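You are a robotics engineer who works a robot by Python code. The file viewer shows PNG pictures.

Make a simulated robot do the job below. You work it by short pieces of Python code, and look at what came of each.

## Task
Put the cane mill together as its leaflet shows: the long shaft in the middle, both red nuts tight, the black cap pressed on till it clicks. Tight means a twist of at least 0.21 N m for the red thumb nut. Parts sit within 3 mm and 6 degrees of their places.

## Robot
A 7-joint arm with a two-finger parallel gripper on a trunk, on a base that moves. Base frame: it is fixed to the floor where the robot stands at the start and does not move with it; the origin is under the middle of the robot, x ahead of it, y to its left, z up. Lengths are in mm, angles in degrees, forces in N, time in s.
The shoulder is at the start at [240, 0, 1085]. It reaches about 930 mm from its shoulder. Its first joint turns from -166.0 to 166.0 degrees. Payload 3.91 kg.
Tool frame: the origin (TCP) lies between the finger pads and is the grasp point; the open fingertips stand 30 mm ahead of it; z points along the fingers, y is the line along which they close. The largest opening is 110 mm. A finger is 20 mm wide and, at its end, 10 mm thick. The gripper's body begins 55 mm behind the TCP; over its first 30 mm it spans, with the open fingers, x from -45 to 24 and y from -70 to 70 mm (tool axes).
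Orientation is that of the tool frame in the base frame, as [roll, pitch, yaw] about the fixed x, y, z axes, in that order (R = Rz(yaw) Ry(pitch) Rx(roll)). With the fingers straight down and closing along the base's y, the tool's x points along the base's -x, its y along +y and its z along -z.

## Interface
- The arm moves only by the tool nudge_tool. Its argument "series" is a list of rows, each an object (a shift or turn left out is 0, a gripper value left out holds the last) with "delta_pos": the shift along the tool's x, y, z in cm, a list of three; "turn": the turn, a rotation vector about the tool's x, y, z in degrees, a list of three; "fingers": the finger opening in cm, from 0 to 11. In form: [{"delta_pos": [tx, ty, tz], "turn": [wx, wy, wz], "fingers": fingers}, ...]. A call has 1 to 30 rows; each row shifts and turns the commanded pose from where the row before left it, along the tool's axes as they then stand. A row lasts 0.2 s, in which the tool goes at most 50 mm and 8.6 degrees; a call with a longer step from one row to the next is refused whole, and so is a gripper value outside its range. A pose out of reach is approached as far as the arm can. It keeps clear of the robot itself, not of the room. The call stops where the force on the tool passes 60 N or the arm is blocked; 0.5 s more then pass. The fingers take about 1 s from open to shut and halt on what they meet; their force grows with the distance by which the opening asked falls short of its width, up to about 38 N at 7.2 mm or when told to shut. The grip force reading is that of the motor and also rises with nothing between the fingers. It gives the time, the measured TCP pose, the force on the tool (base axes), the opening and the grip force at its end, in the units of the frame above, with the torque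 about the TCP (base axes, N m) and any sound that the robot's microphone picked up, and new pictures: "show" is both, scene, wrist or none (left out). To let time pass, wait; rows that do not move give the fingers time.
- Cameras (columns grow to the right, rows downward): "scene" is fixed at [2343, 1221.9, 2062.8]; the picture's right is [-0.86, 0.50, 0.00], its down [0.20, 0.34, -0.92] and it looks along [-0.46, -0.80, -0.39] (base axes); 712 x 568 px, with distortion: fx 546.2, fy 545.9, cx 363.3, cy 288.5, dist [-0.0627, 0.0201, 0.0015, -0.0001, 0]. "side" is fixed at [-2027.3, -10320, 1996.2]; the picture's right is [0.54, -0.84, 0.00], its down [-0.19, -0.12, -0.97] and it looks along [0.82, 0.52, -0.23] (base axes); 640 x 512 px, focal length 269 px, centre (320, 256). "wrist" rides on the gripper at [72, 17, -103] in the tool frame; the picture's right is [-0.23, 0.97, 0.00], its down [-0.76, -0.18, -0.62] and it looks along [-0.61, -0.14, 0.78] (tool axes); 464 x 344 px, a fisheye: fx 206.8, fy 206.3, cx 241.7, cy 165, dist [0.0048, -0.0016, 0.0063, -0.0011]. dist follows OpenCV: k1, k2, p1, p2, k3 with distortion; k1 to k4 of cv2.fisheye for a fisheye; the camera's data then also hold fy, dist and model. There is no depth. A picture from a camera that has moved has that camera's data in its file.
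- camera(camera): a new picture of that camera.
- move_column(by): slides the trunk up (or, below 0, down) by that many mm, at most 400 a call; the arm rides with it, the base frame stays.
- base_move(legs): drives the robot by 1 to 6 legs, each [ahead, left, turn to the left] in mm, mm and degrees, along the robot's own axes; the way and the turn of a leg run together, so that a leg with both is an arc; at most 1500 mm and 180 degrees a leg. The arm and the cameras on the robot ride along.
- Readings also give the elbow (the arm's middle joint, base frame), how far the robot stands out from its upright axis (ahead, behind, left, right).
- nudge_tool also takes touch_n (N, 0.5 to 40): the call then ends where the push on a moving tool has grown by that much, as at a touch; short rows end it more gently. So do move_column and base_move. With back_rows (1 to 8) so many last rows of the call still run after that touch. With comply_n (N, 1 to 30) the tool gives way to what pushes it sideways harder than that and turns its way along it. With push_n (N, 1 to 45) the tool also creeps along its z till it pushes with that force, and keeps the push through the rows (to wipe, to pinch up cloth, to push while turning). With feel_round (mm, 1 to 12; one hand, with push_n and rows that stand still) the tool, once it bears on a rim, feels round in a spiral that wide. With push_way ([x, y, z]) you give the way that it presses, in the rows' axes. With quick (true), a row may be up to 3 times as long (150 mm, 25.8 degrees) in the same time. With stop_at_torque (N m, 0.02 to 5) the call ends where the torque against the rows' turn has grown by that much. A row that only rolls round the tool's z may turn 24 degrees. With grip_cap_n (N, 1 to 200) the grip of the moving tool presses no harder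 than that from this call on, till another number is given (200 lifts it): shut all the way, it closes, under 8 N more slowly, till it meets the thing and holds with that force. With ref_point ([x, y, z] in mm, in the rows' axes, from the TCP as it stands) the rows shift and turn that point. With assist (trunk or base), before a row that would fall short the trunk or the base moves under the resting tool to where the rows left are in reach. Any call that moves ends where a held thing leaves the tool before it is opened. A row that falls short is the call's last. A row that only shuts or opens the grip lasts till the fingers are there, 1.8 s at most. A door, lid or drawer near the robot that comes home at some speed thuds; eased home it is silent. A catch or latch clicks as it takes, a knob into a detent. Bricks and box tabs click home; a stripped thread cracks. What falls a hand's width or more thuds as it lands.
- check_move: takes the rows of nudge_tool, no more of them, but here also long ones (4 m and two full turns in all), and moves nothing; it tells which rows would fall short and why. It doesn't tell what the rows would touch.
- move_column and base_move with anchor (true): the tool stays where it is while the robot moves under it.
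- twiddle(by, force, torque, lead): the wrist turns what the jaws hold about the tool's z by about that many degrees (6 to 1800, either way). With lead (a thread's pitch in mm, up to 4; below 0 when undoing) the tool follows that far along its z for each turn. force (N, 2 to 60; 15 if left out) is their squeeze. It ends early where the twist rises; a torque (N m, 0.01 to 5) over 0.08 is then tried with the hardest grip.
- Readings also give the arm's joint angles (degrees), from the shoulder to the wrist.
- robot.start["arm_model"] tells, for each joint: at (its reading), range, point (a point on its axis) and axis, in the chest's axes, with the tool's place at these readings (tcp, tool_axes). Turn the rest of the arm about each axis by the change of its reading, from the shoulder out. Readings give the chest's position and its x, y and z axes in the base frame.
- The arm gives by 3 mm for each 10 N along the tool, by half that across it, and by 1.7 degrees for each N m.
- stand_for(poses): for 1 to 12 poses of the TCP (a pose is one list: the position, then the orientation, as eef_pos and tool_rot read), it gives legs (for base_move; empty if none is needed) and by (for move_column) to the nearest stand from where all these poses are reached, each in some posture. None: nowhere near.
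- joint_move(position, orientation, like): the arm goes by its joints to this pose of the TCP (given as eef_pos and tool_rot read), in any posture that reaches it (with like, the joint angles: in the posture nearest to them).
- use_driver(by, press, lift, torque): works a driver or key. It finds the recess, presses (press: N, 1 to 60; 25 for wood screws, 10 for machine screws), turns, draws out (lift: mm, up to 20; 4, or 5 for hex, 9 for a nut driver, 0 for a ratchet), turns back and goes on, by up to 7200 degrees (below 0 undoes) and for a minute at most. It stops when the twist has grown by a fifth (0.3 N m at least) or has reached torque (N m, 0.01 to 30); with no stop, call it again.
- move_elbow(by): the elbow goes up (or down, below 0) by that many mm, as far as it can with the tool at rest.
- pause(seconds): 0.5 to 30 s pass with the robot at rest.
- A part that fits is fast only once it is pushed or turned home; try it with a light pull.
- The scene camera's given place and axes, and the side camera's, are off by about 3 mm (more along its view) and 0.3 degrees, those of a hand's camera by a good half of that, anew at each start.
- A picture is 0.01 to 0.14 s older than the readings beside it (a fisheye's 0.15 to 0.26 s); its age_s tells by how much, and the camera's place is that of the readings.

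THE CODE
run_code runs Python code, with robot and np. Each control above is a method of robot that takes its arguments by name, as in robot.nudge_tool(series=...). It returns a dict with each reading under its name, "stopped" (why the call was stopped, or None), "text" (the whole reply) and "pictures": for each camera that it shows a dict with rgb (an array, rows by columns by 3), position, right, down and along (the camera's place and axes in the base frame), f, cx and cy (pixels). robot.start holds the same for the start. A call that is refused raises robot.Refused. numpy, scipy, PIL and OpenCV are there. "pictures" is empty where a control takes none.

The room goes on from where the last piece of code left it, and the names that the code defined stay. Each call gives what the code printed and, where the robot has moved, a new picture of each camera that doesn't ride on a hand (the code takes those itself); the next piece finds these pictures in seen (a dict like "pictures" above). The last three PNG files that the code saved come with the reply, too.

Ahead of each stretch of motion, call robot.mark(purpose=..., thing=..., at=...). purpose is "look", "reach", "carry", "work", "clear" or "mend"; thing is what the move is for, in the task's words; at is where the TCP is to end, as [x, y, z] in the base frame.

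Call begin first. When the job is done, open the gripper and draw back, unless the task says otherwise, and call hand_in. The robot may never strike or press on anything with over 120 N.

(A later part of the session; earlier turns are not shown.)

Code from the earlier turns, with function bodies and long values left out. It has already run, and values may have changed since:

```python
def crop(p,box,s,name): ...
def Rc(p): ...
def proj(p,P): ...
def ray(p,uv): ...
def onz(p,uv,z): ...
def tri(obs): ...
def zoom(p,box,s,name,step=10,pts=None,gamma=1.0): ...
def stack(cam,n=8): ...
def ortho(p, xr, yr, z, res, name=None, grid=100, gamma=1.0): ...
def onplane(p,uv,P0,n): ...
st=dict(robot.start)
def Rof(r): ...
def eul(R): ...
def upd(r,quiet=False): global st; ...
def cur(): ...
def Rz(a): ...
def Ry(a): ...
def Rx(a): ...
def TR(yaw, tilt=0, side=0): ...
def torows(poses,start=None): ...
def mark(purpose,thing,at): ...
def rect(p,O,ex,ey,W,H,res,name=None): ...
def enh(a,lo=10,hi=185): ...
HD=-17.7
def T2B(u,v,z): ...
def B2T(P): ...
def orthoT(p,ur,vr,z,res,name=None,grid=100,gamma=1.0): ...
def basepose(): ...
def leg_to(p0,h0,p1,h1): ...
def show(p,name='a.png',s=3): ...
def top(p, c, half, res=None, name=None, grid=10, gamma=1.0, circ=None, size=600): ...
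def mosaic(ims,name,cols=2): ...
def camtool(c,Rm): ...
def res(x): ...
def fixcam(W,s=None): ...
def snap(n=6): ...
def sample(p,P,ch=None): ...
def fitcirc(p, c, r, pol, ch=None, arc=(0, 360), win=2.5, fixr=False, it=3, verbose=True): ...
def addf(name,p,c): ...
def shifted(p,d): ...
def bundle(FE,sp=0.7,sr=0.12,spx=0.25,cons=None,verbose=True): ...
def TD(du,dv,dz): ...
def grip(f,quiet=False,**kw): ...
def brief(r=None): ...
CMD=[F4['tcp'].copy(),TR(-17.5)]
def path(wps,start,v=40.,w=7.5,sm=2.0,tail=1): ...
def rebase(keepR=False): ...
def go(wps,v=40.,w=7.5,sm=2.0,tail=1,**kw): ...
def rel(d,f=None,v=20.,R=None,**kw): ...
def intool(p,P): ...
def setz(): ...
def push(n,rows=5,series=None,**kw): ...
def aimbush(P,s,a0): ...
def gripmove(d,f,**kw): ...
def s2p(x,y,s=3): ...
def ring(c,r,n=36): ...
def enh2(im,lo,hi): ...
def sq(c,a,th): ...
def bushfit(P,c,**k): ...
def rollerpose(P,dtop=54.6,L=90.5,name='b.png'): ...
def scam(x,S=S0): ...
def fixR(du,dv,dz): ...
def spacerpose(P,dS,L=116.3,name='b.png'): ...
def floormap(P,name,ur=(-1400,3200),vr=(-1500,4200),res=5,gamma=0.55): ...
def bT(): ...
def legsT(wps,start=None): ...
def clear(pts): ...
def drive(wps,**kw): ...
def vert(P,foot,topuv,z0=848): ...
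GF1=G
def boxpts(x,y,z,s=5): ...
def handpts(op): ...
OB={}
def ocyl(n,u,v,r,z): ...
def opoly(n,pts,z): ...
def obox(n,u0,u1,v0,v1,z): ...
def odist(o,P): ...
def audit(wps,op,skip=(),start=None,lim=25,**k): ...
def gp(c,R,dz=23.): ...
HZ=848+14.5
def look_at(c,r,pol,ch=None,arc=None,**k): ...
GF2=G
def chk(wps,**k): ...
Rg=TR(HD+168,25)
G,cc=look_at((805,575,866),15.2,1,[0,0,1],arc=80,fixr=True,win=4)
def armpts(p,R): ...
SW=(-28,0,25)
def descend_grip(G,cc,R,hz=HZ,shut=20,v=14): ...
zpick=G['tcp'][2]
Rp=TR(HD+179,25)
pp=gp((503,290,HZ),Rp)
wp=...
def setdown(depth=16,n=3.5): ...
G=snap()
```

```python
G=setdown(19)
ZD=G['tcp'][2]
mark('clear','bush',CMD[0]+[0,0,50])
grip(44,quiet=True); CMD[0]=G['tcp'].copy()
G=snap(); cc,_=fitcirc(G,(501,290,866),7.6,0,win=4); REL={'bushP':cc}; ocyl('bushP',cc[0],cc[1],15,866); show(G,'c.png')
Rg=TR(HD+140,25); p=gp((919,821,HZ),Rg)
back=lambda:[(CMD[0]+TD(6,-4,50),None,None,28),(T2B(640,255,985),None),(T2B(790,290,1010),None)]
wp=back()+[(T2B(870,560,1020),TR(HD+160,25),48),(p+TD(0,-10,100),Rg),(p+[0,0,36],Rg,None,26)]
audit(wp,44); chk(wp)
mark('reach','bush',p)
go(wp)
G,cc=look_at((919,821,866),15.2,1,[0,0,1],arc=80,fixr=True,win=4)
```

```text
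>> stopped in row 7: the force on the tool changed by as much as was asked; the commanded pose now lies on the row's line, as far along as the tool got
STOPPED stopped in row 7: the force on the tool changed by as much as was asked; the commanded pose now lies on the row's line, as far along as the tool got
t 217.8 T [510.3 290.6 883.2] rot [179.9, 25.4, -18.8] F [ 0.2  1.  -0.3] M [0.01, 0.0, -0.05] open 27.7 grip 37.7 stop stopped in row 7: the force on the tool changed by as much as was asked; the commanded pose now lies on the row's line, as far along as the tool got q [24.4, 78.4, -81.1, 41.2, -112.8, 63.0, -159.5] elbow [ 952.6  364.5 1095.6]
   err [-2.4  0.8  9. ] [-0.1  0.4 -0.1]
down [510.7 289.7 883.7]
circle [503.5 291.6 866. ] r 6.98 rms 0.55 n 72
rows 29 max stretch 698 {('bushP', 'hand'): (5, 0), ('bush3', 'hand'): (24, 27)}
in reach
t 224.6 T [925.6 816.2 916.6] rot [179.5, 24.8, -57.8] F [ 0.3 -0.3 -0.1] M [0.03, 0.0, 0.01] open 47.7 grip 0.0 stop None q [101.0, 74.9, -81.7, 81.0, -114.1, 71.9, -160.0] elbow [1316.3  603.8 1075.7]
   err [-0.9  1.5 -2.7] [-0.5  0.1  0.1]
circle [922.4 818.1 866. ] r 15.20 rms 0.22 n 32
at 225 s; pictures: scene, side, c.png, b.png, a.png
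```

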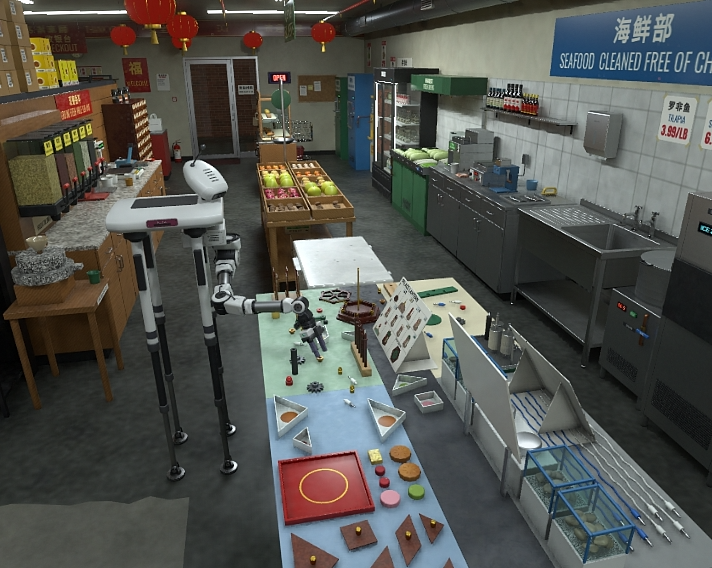

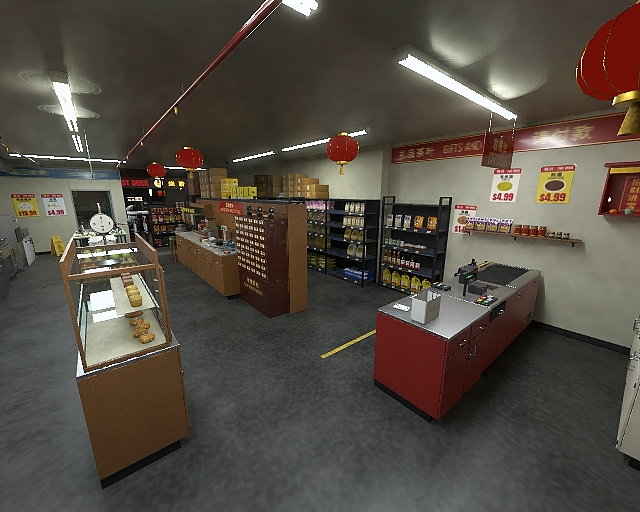

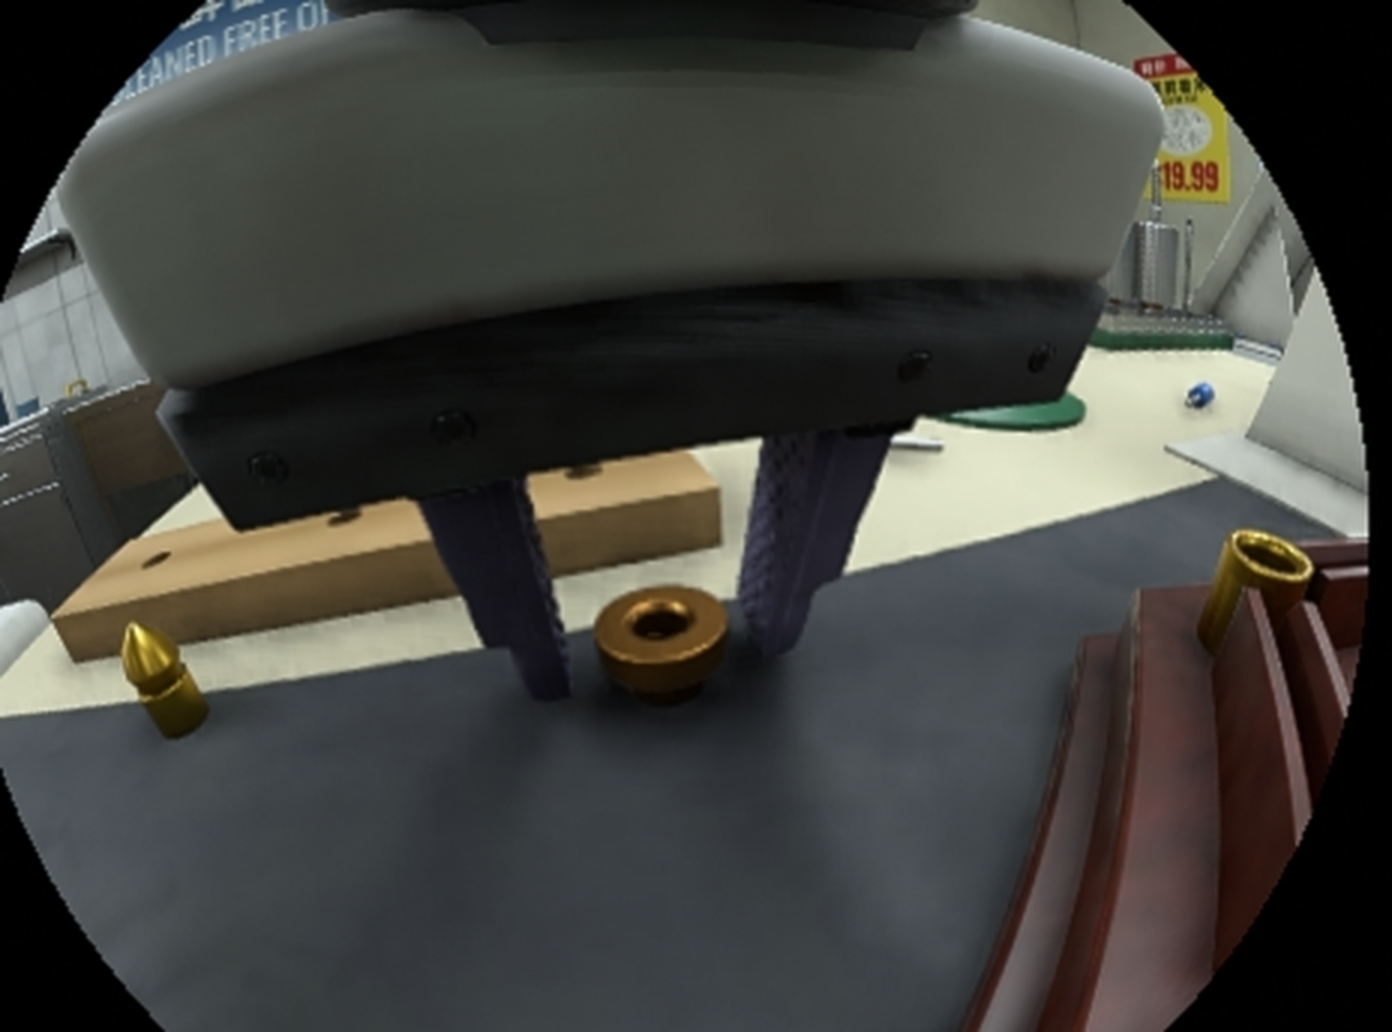

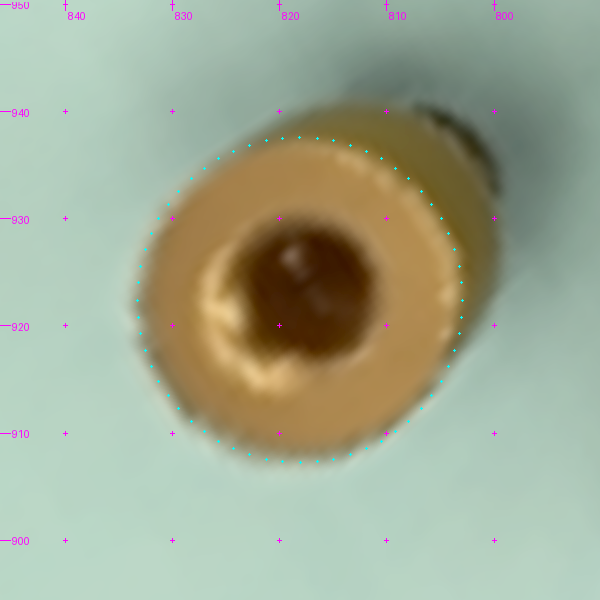

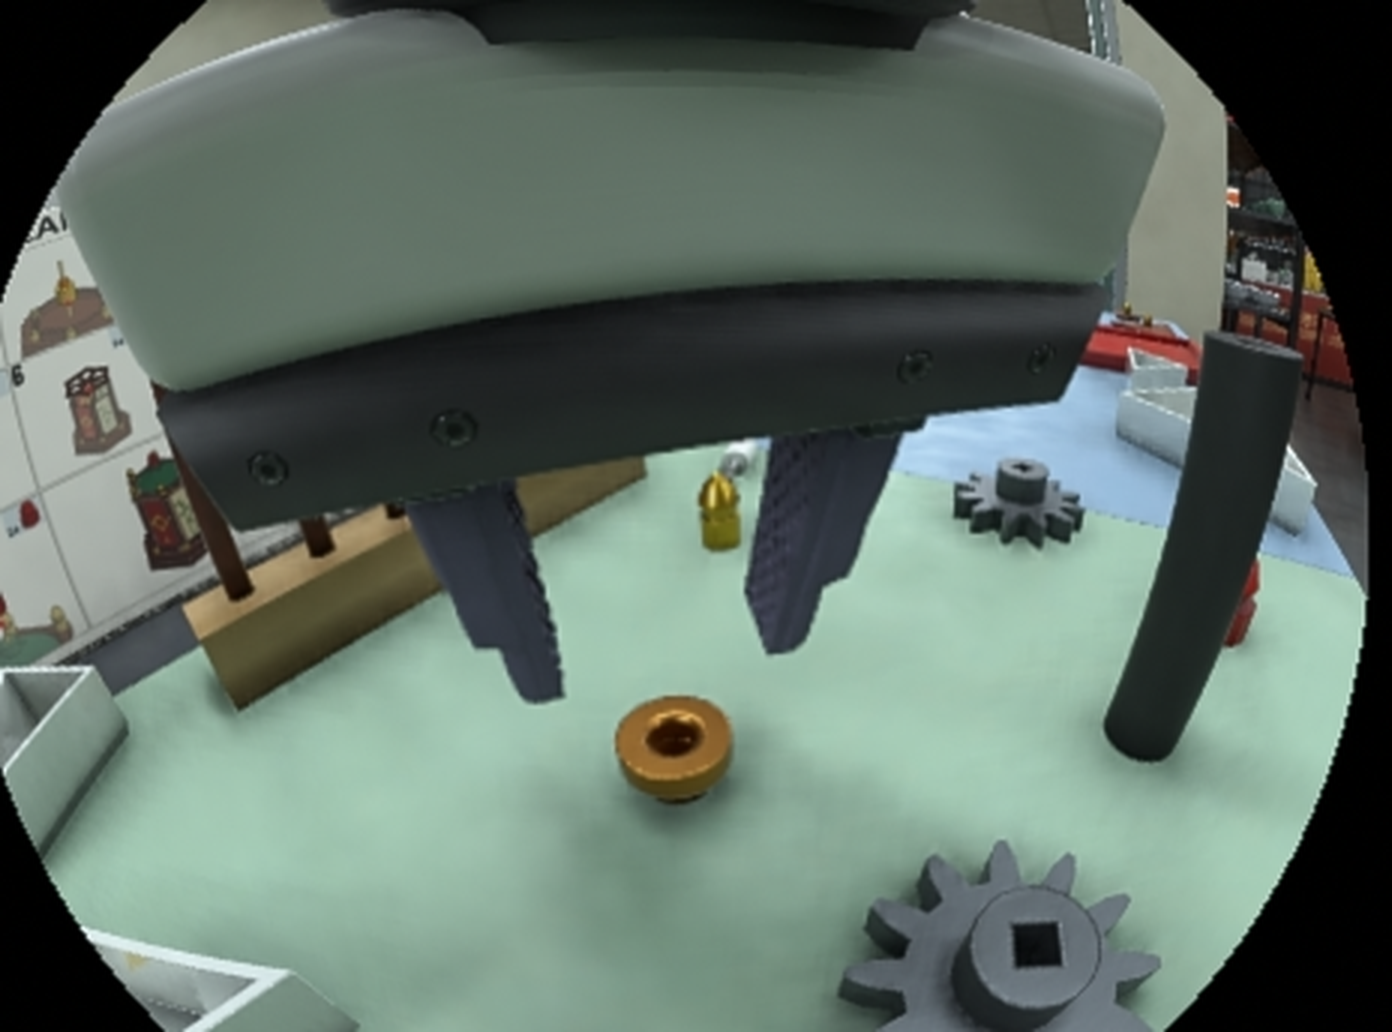

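```python
GF4=G
G=descend_grip(G,cc,Rg); zpick=G['tcp'][2]; del OB['bush3']
Rp=TR(HD+180,25); pp=gp((503,234,HZ),Rp); pp[2]=zpick
def to_strip(first,pp,Rp,via=(640,250,985)): return first+[(T2B(790,290,1010),Rp),(T2B(*via),Rp),(pp+TD(3,-2,50),Rp),(pp+[0,0,8],Rp,None,16)]
wp=to_strip([(CMD[0]+[0,0,70],None,None,30),(T2B(870,560,1020),TR(HD+160,25))],pp,Rp)
audit(wp,28); chk(wp)
mark('carry','bush (hand-over to the middle strip)',pp)
go(wp)
G=setdown(19); show(G)
```

```text
t 225.9 T [930.1 812.  881.5] rot [179.5, 25.1, -57.9] F [-0.1 -1.2  1.7] M [-0.01, -0.03, -0.05] open 47.5 grip 0.1 stop None q [102.1, 72.0, -83.3, 81.8, -116.8, 70.1, -159.8] elbow [1321.1  597.4 1056.2]
   err [ 0.2  0.1 -1.8] [-0.3  0.4  0. ]
grip 28.5 [930.7 811.1 880.9] [1.8, 0.5, 2.5]
rows 30 max stretch 697 {('bushP', 'hand'): (16, 28)}
in reach
t 233.2 T [512.7 235.2 890.8] rot [179.8, 25.4, -17.6] F [-0.8  0.5 -0.8] M [-0.01, -0.03, -0.02] open 28.5 grip 34.3 stop None q [21.0, 78.8, -82.0, 43.2, -113.9, 63.8, -154.7] elbow [ 942.5  340.5 1101.8]
   err [-0.1  1.2  1.9] [-0.2  0.4  0.2]
  >> stopped in row 6: the force on the tool changed by as much as was asked; the commanded pose now lies on the row's line, as far along as the tool got
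STOPPED stopped in row 6: the force on the tool changed by as much as was asked; the commanded pose now lies on the row's line, as far along as the tool got
t 234.8 T [511.7 233.1 880.7] rot [179.8, 25.4, -17.6] F [0.3 0.6 0.2] M [-0.02, -0.01, 0.0] open 28.5 grip 33.6 stop stopped in row 6: the force on the tool changed by as much as was asked; the commanded pose now lies on the row's line, as far along as the tool got q [20.5, 78.3, -82.3, 42.3, -113.9, 62.9, -154.9] elbow [ 942.4  336.5 1099.3]
   err [-1.  -0.9 10.8] [-0.2  0.4  0.2]
down [512.4 232.9 881.3]
at 235 s; pictures: scene, side, a.png
```

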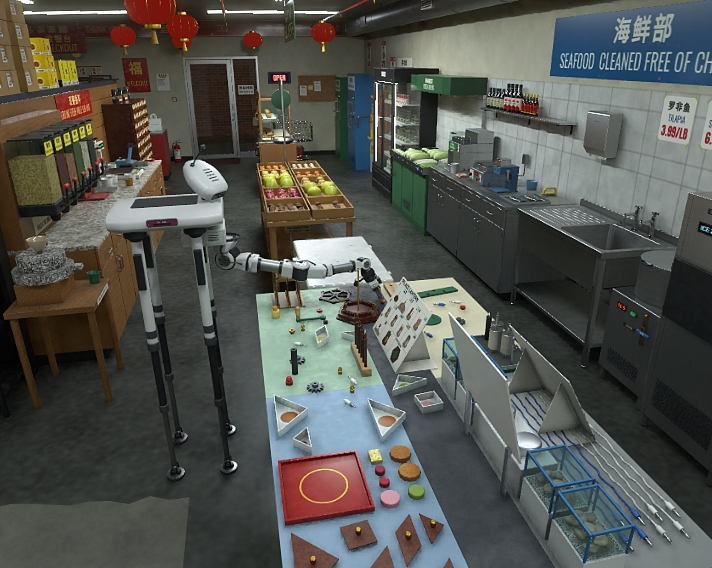

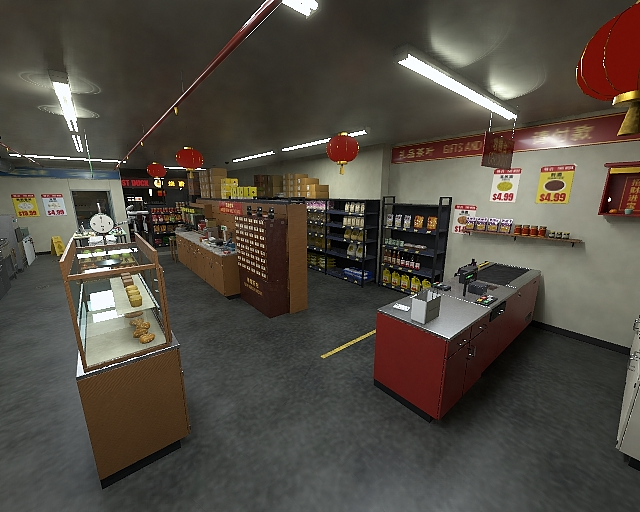

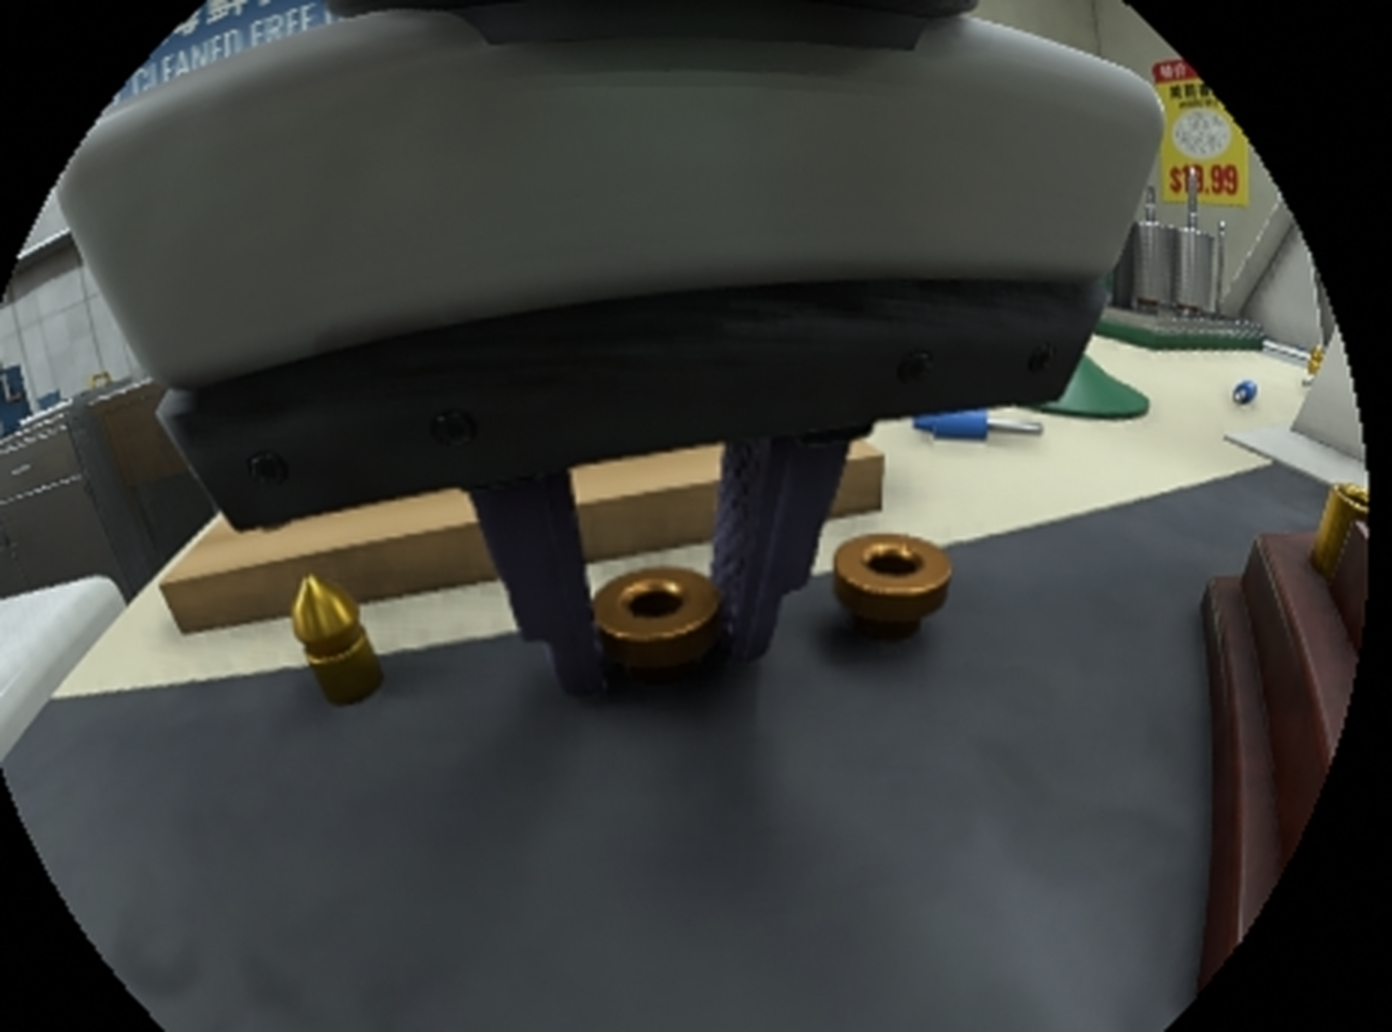

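```python
CMD[0]=G['tcp'].copy()
print(B2T(CMD[0]), B2T(CMD[0]+CMD[1]@np.array([0,0,23.])))
mark('clear','upper bush',T2B(790,290,1010))
grip(44,quiet=True); brief()
G=snap(); show(G)
top(G,(520,240,866),90,name='b.png',gamma=0.7)
```

```text
[512.4 232.9 881.3] [502.7 232.9 860.5]
t 235.6 T [511.8 233.  880.8] rot [179.8, 25.4, -17.6] F [0.2 0.4 0.5] M [0.03, -0.01, -0.03] open 44.2 grip 0.1 stop None q [20.5, 78.3, -82.3, 42.3, -113.9, 62.9, -154.9] elbow [ 942.4  336.5 1099.3]
at 236 s; pictures: scene, side, a.png, b.png
```

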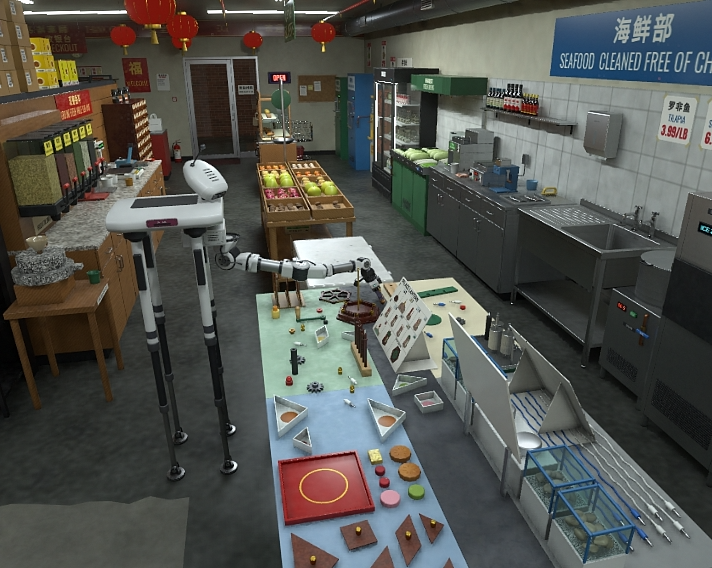

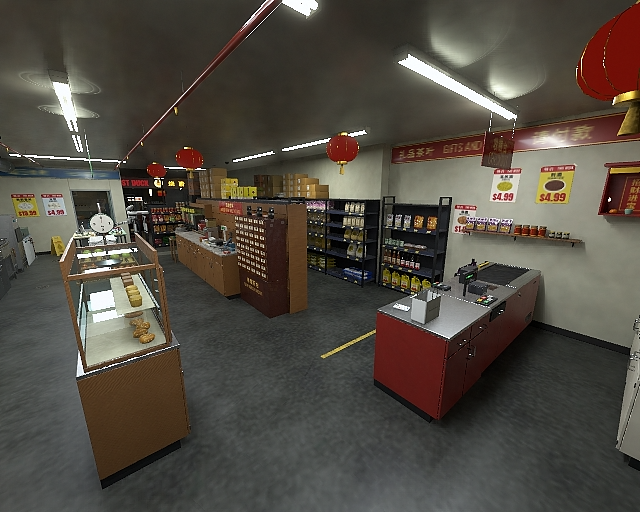

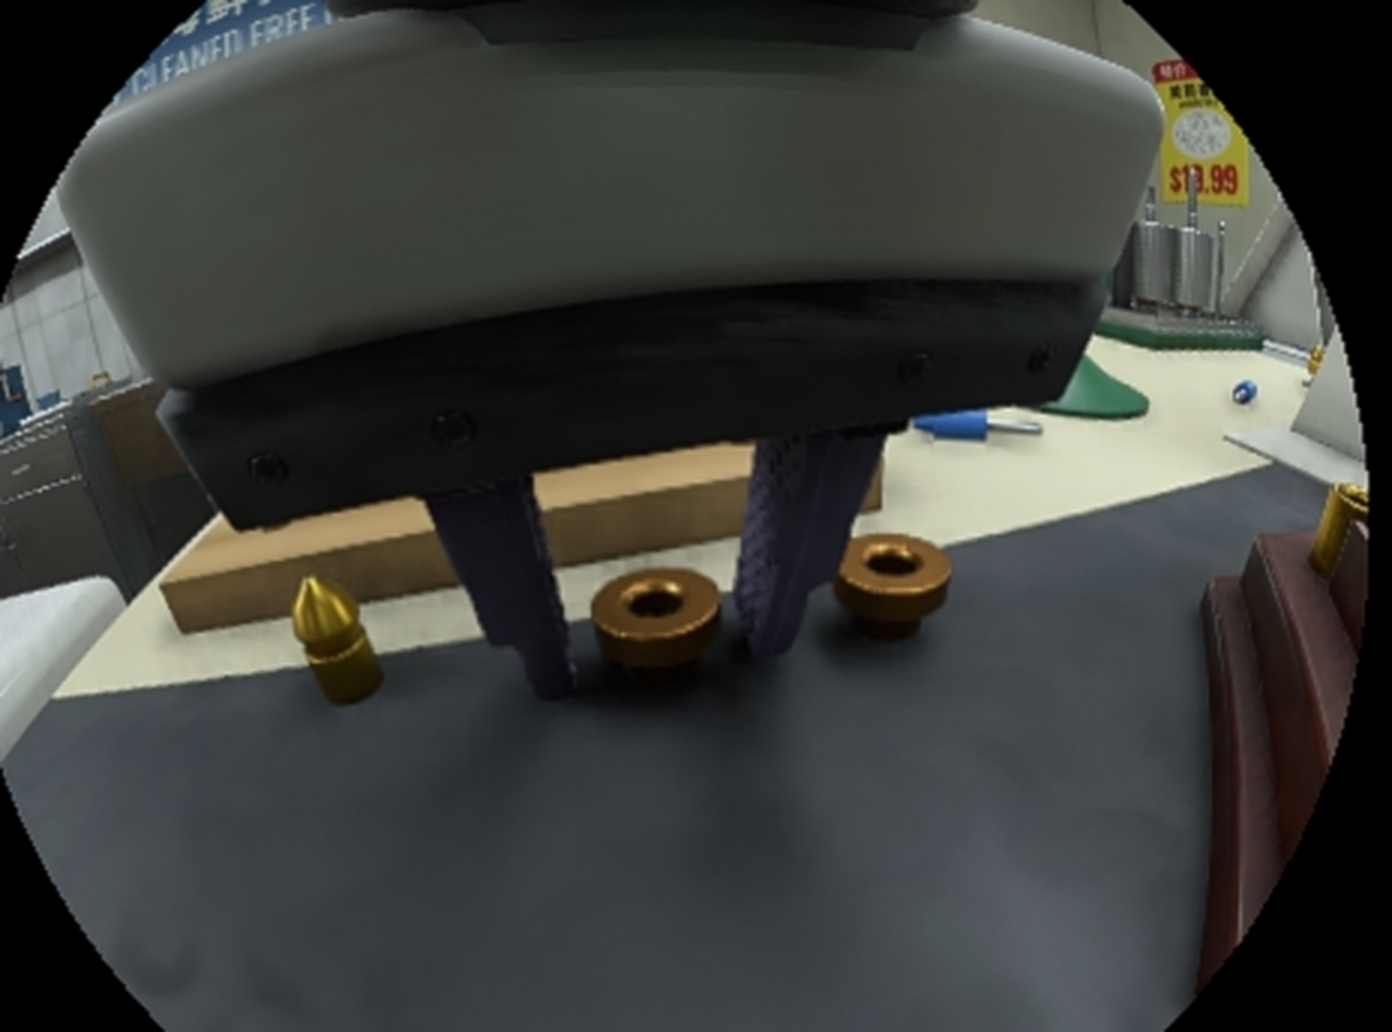

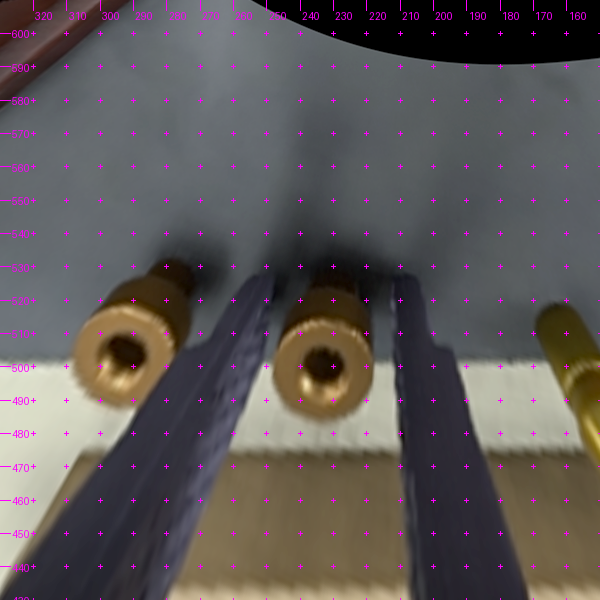

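```python
c,_=fitcirc(G,(499.5,233,866),15,1,[-1,0,1],arc=(100,260),fixr=True)
ocyl('bushQ',c[0],c[1],15,866); REL['bushQ']=c
CMD[0]=G['tcp'].copy()
Rg=TR(HD+175,12.5)
c=(1013.8,530,HZ)
ph=gp((c[0],c[1],864),Rg)+TD(0,0,45)
wps=[(CMD[0]+TD(6,-4,50),None,None,28),(T2B(640,255,985),None),(T2B(790,290,1010),None),(T2B(900,420,1010),Rg,46),(ph+TD(-15,-18,60),Rg),(ph,Rg,None,25)]
audit(wps,44); chk(wps)
# and onward check
sv=[CMD[0].copy(),CMD[1].copy()]
pp=gp((546,284,864),TR(HD+180,12.5))
w2=to_strip([(ph+TD(-15,-18,60),Rg),(T2B(900,420,1010),Rg)],pp,TR(HD+180,12.5))
audit(w2,30,start=[ph,Rg],skip=('bush2',))
chk(wps+w2)
```

```text
circle [499.1 233.3 866. ] r 15.00 rms 0.26 n 32
rows 23 max stretch 697 {('bushP', 'hand'): (12, 0), ('bushQ', 'hand'): (6, 0)}
in reach
rows 22 max stretch 699 {('bushP', 'hand'): (17, 20)}
in reach
at 236 s; pictures: scene, side
```

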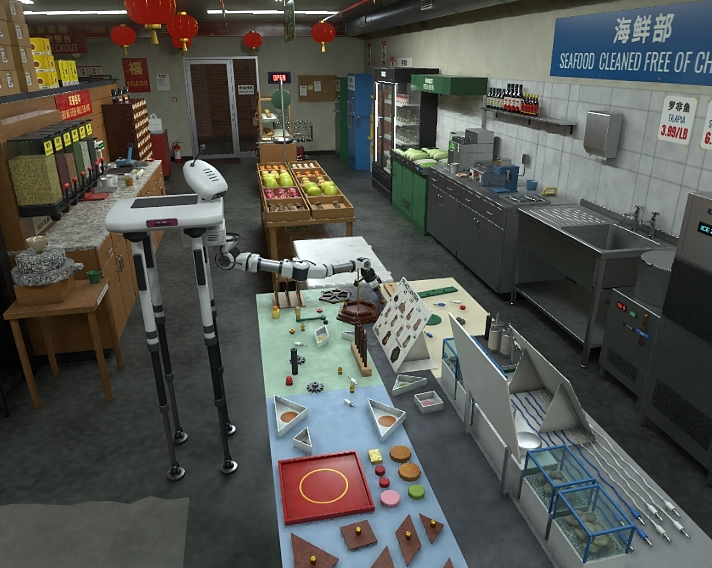

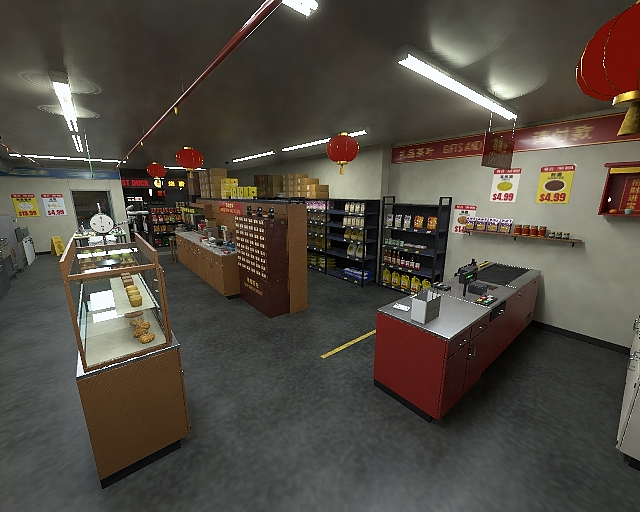

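```python
mark('reach','third upper bush',gp((1013.8,530,864),Rg))
go(wps)
G,cc=look_at((1013.8,530,866),15,1,[-1,0,1],arc=80,fixr=True,win=5)
print(B2T(G['tcp']))
fitcirc(G,cc,7.7,1)
```

```text
t 241.1 T [1017.3  529.5  927.3] rot [179.8, 13.0, -22.8] F [-0.   0.1 -0.8] M [0.02, 0.05, -0.02] open 46.5 grip 0.1 stop None q [116.3, 96.2, -99.7, 132.1, -96.7, 66.6, -157.1] elbow [1412.5  592.9 1198.5]
   err [-1.5 -0.  -4.2] [-0.2  0.5 -0.1]
circle [1017.3  530.4  866. ] r 15.00 rms 0.17 n 32
[1018.   529.3  927.6]
circle [1017.   530.5  866. ] r 7.83 rms 0.23 n 72
at 241 s; pictures: scene, side, b.png, a.png
```

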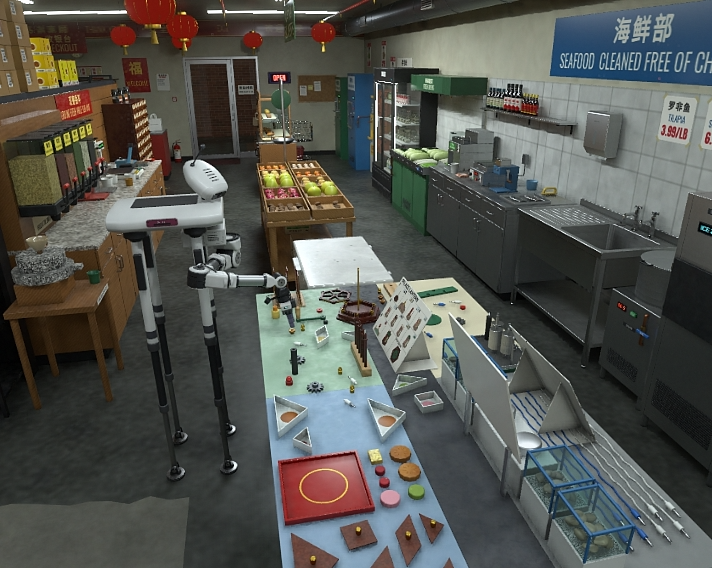

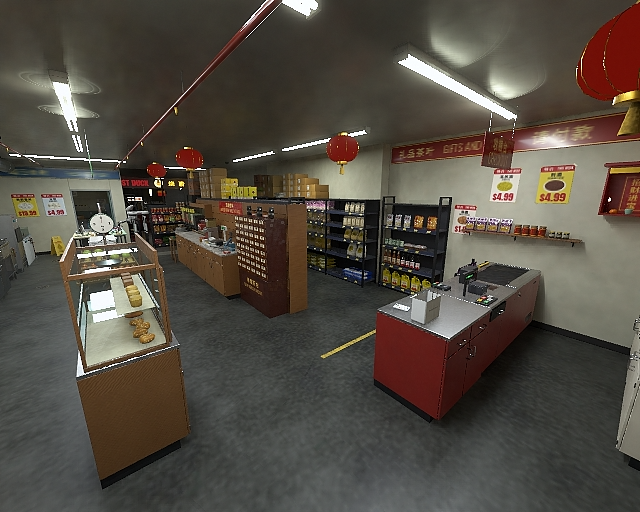

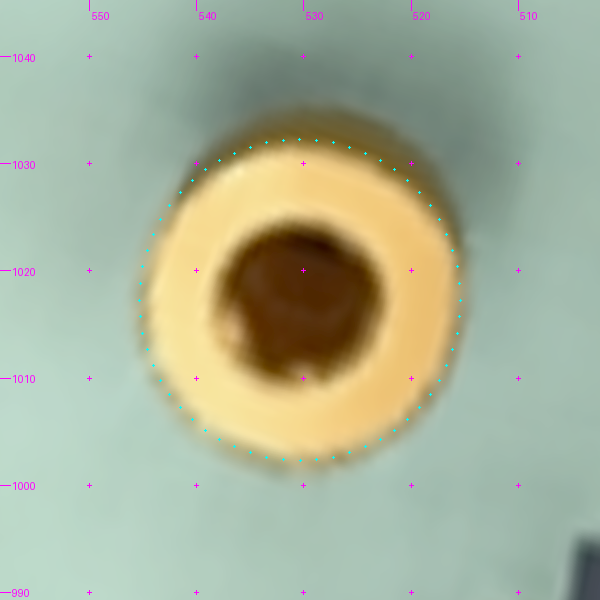

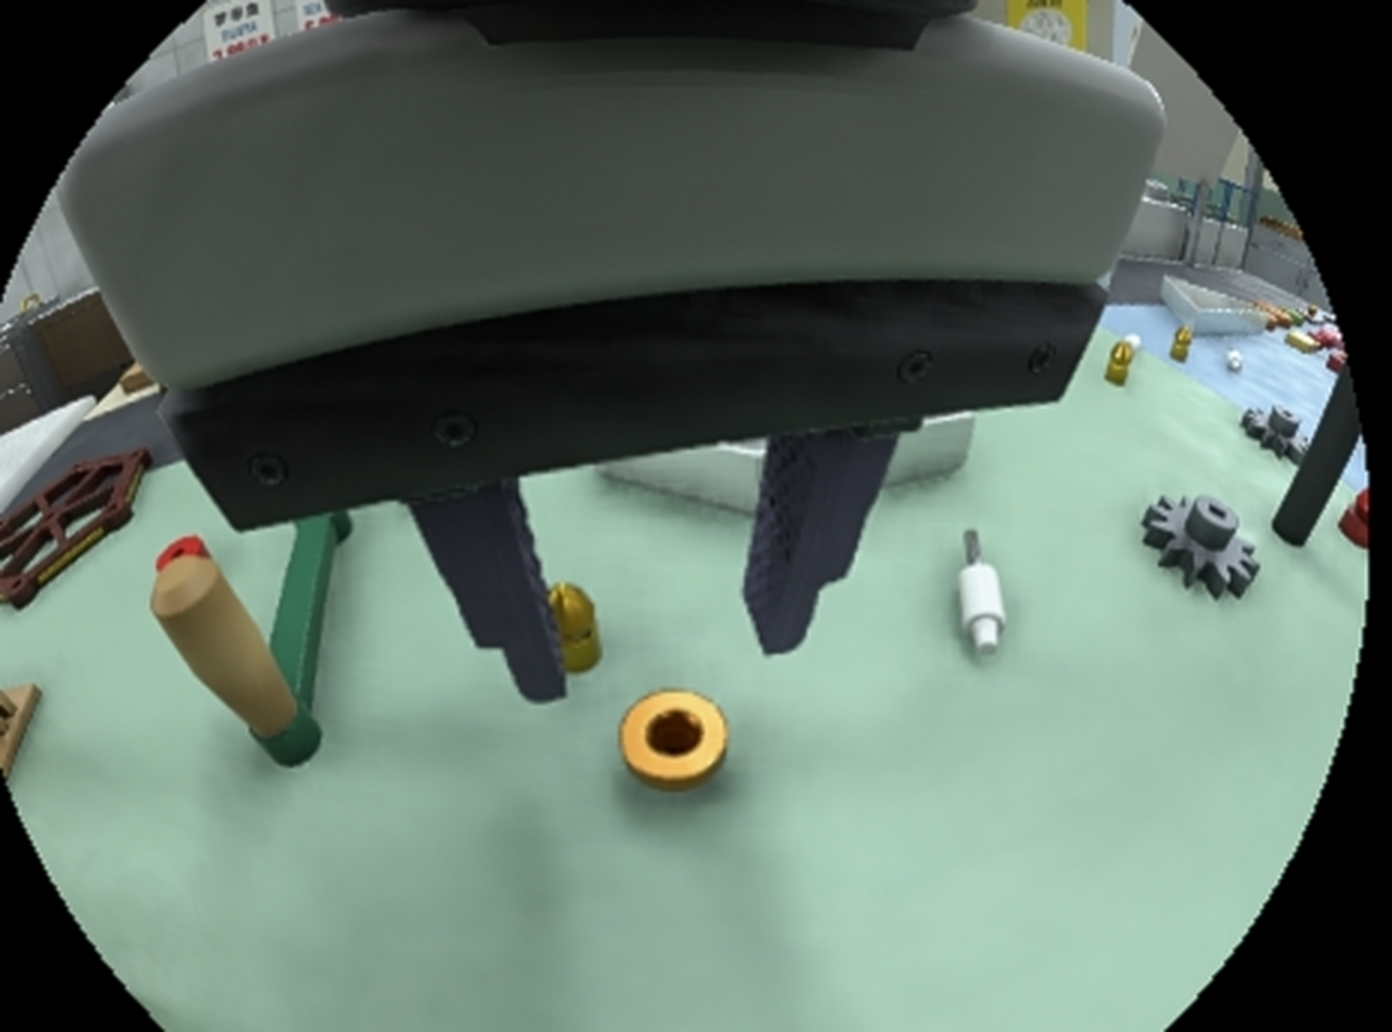

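```python
G=descend_grip(G,(1017.2,530.4),Rg,hz=863.5)
show(G); print(B2T(G['tcp']+G['R']@np.array([0,0,23.])))
```

```text
t 242.6 T [1022.3  529.9  886.7] rot [179.8, 13.0, -22.9] F [-0.7  0.7  0. ] M [0.02, -0.04, -0.01] open 46.5 grip 0.0 stop None q [116.3, 92.3, -105.8, 131.2, -103.8, 64.6, -156.6] elbow [1413.4  591.7 1173.9]
   err [ 0.1 -0.1  0.7] [-0.1  0.5 -0.2]
grip 27.0 [1023.5  528.8  888.9] [-0.5, -0.7, 5.0]
[1018.3  529.2  866.4]
at 244 s; pictures: scene, side, a.png
```

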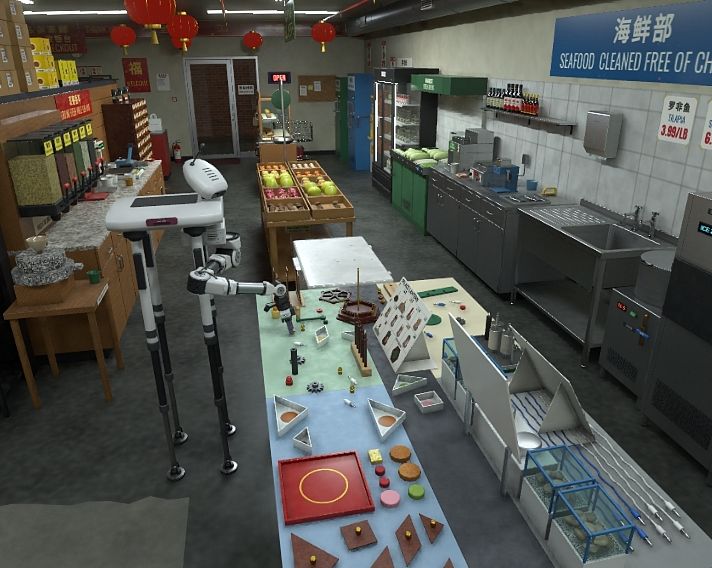

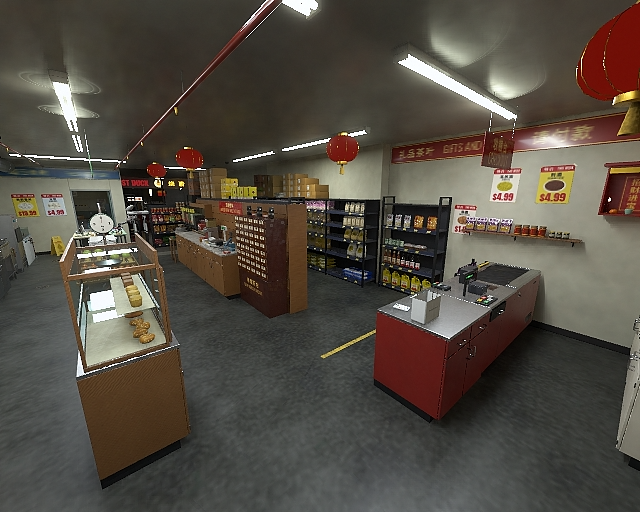

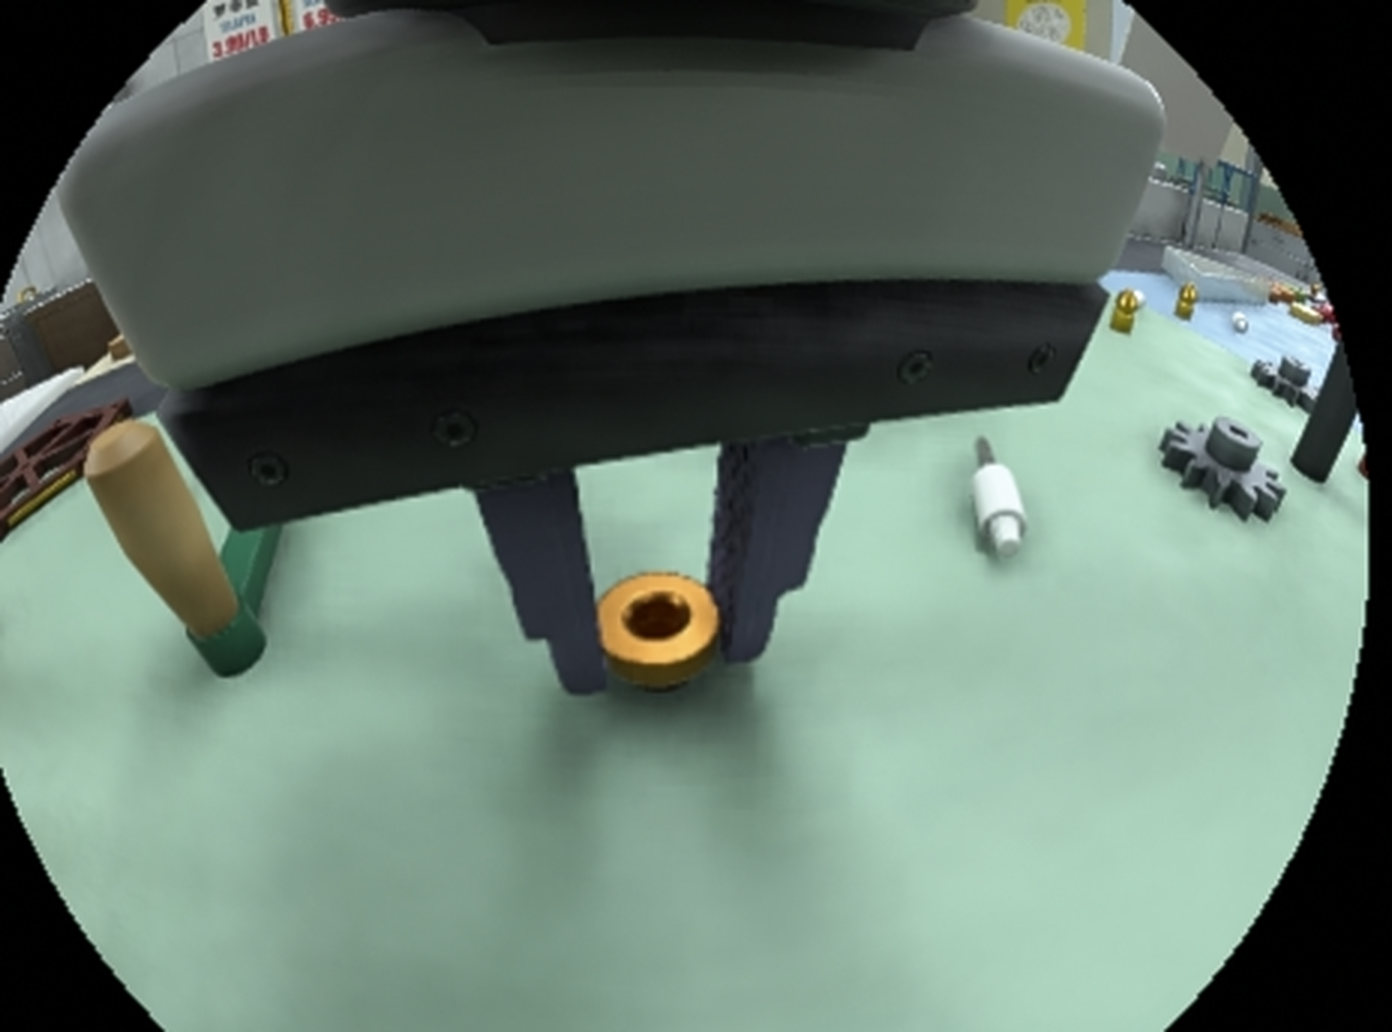

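```python
del OB['bush2']
Rp=TR(HD+180,12.5)
pp=gp((546,284,866.4),Rp)
CMD[0]=G['tcp'].copy()
w2=to_strip([(CMD[0]+TD(0,0,45),None,None,25),(CMD[0]+TD(-20,-20,105),None),(T2B(900,420,1010),None)],pp,Rp)
audit(w2,28); chk(w2)
mark('carry','third upper bush',pp)
go(w2)
G=snap(); print(B2T(G['tcp'])); show(G)
```

```text
rows 24 max stretch 698 {('bushP', 'hand'): (17, 22)}
in reach
t 249.9 T [550.4 286.7 897.3] rot [179.8, 13.0, -17.8] F [-0.1 -0.3  0.4] M [0.0, -0.03, 0.03] open 27.0 grip 37.3 stop None q [24.7, 87.6, -99.2, 42.3, -89.0, 69.8, -160.5] elbow [ 944.9  367.9 1143.2]
   err [-0.6  2.7  0.4] [-0.2  0.5 -0.1]
[551.2 285.8 898.1]
at 250 s; pictures: scene, side, a.png
```

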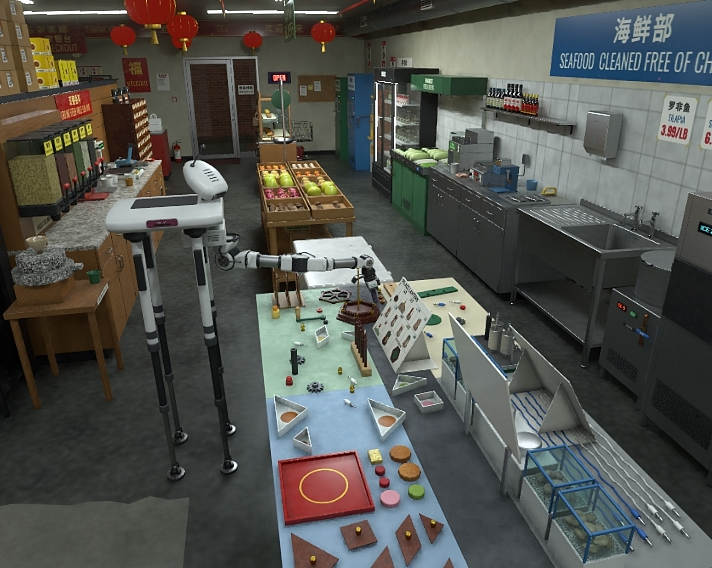

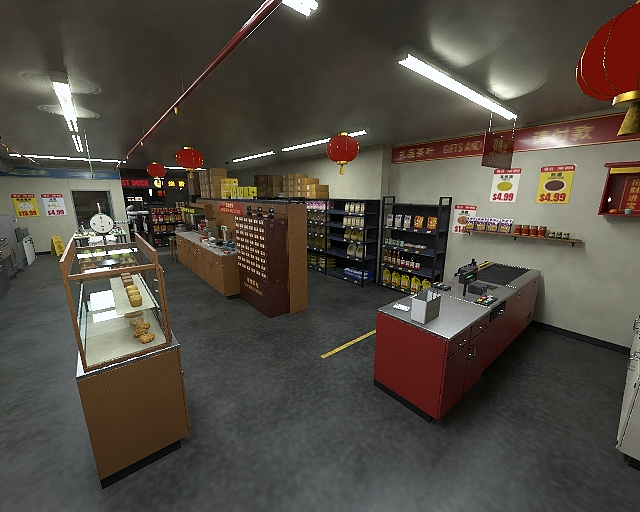

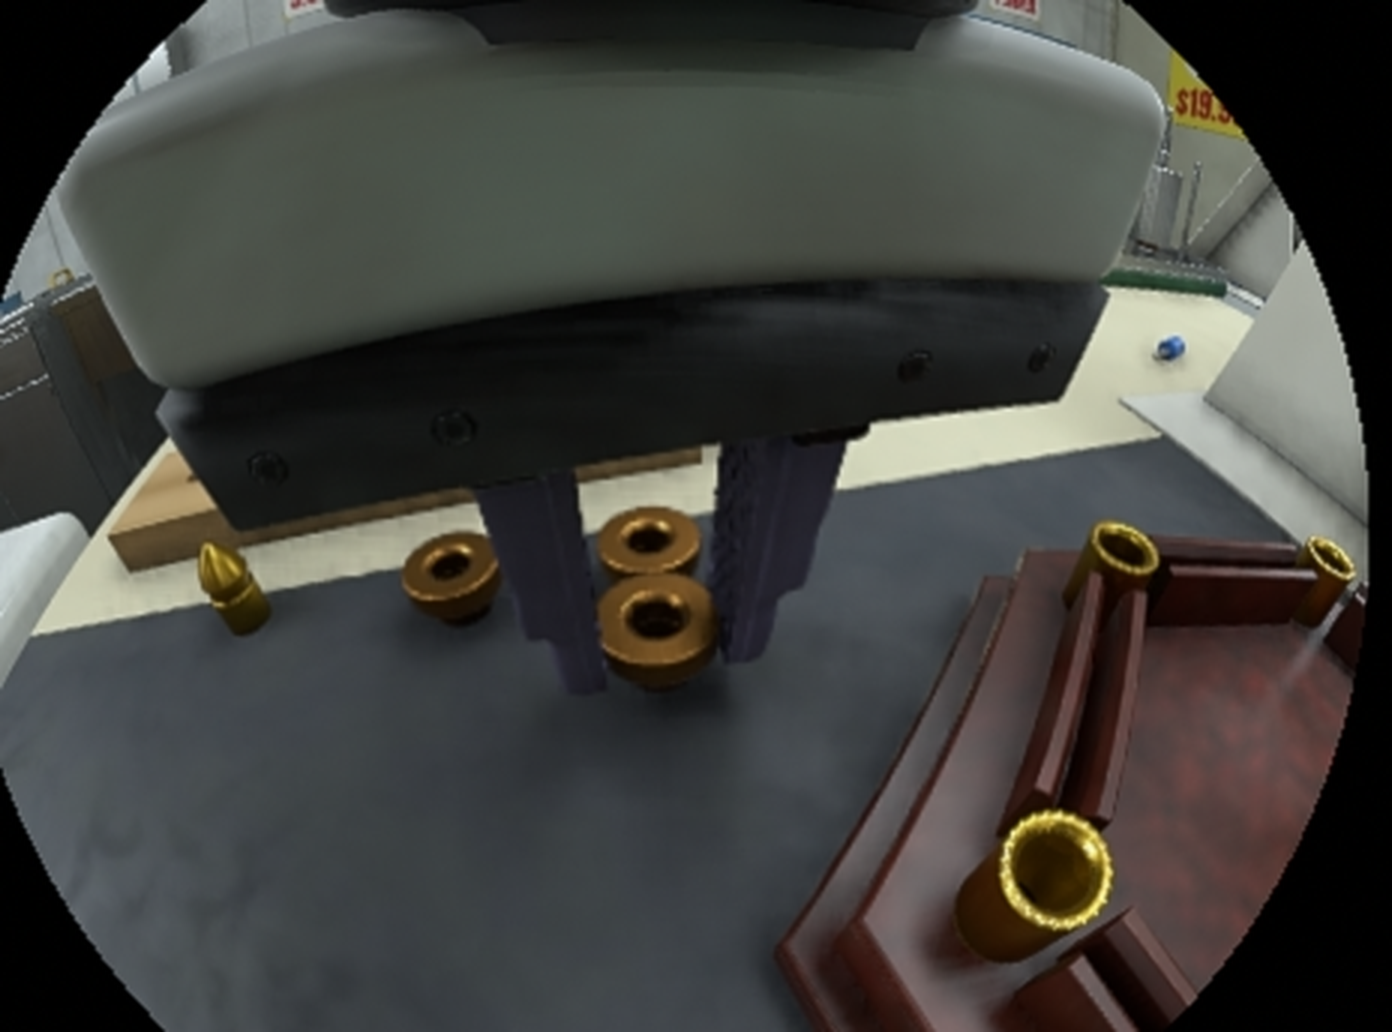

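```python
G=setdown(16,3.5)
if st['stopped']:
    CMD[0]=G['tcp'].copy()
    mark('clear','third upper bush',T2B(790,290,1010))
    grip(44,quiet=True); brief()
    G,cc=look_at(B2T(G['tcp']+G['R']@np.array([0,0,23.]))*[1,1,0]+[0,0,866],15,1,[-1,0,1],arc=80,fixr=True,win=4)
```

```text
>> stopped in row 6: the force on the tool changed by as much as was asked; the commanded pose now lies on the row's line, as far along as the tool got
STOPPED stopped in row 6: the force on the tool changed by as much as was asked; the commanded pose now lies on the row's line, as far along as the tool got
t 251.6 T [550.6 286.3 887.4] rot [179.8, 13.0, -17.8] F [ 0.4  0.1 -0.1] M [0.01, 0.0, 0.02] open 27.0 grip 36.8 stop stopped in row 6: the force on the tool changed by as much as was asked; the commanded pose now lies on the row's line, as far along as the tool got q [24.2, 86.9, -99.4, 41.4, -89.2, 69.2, -160.8] elbow [ 942.6  364.1 1141.2]
   err [-0.3  2.3  6.5] [-0.2  0.5 -0.1]
down [550.6 285.8 888.2]
t 252.3 T [550.6 286.3 887.4] rot [179.8, 13.0, -17.8] F [-0.8 -0.5 -0.7] M [0.01, -0.02, -0.02] open 43.8 grip 0.1 stop None q [24.2, 86.9, -99.4, 41.4, -89.2, 69.2, -160.8] elbow [ 946.7  363.6 1137.9]
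circle [541.4 286.1 866. ] r 15.00 rms 0.16 n 32
at 252 s; pictures: scene, side, b.png, a.png
```

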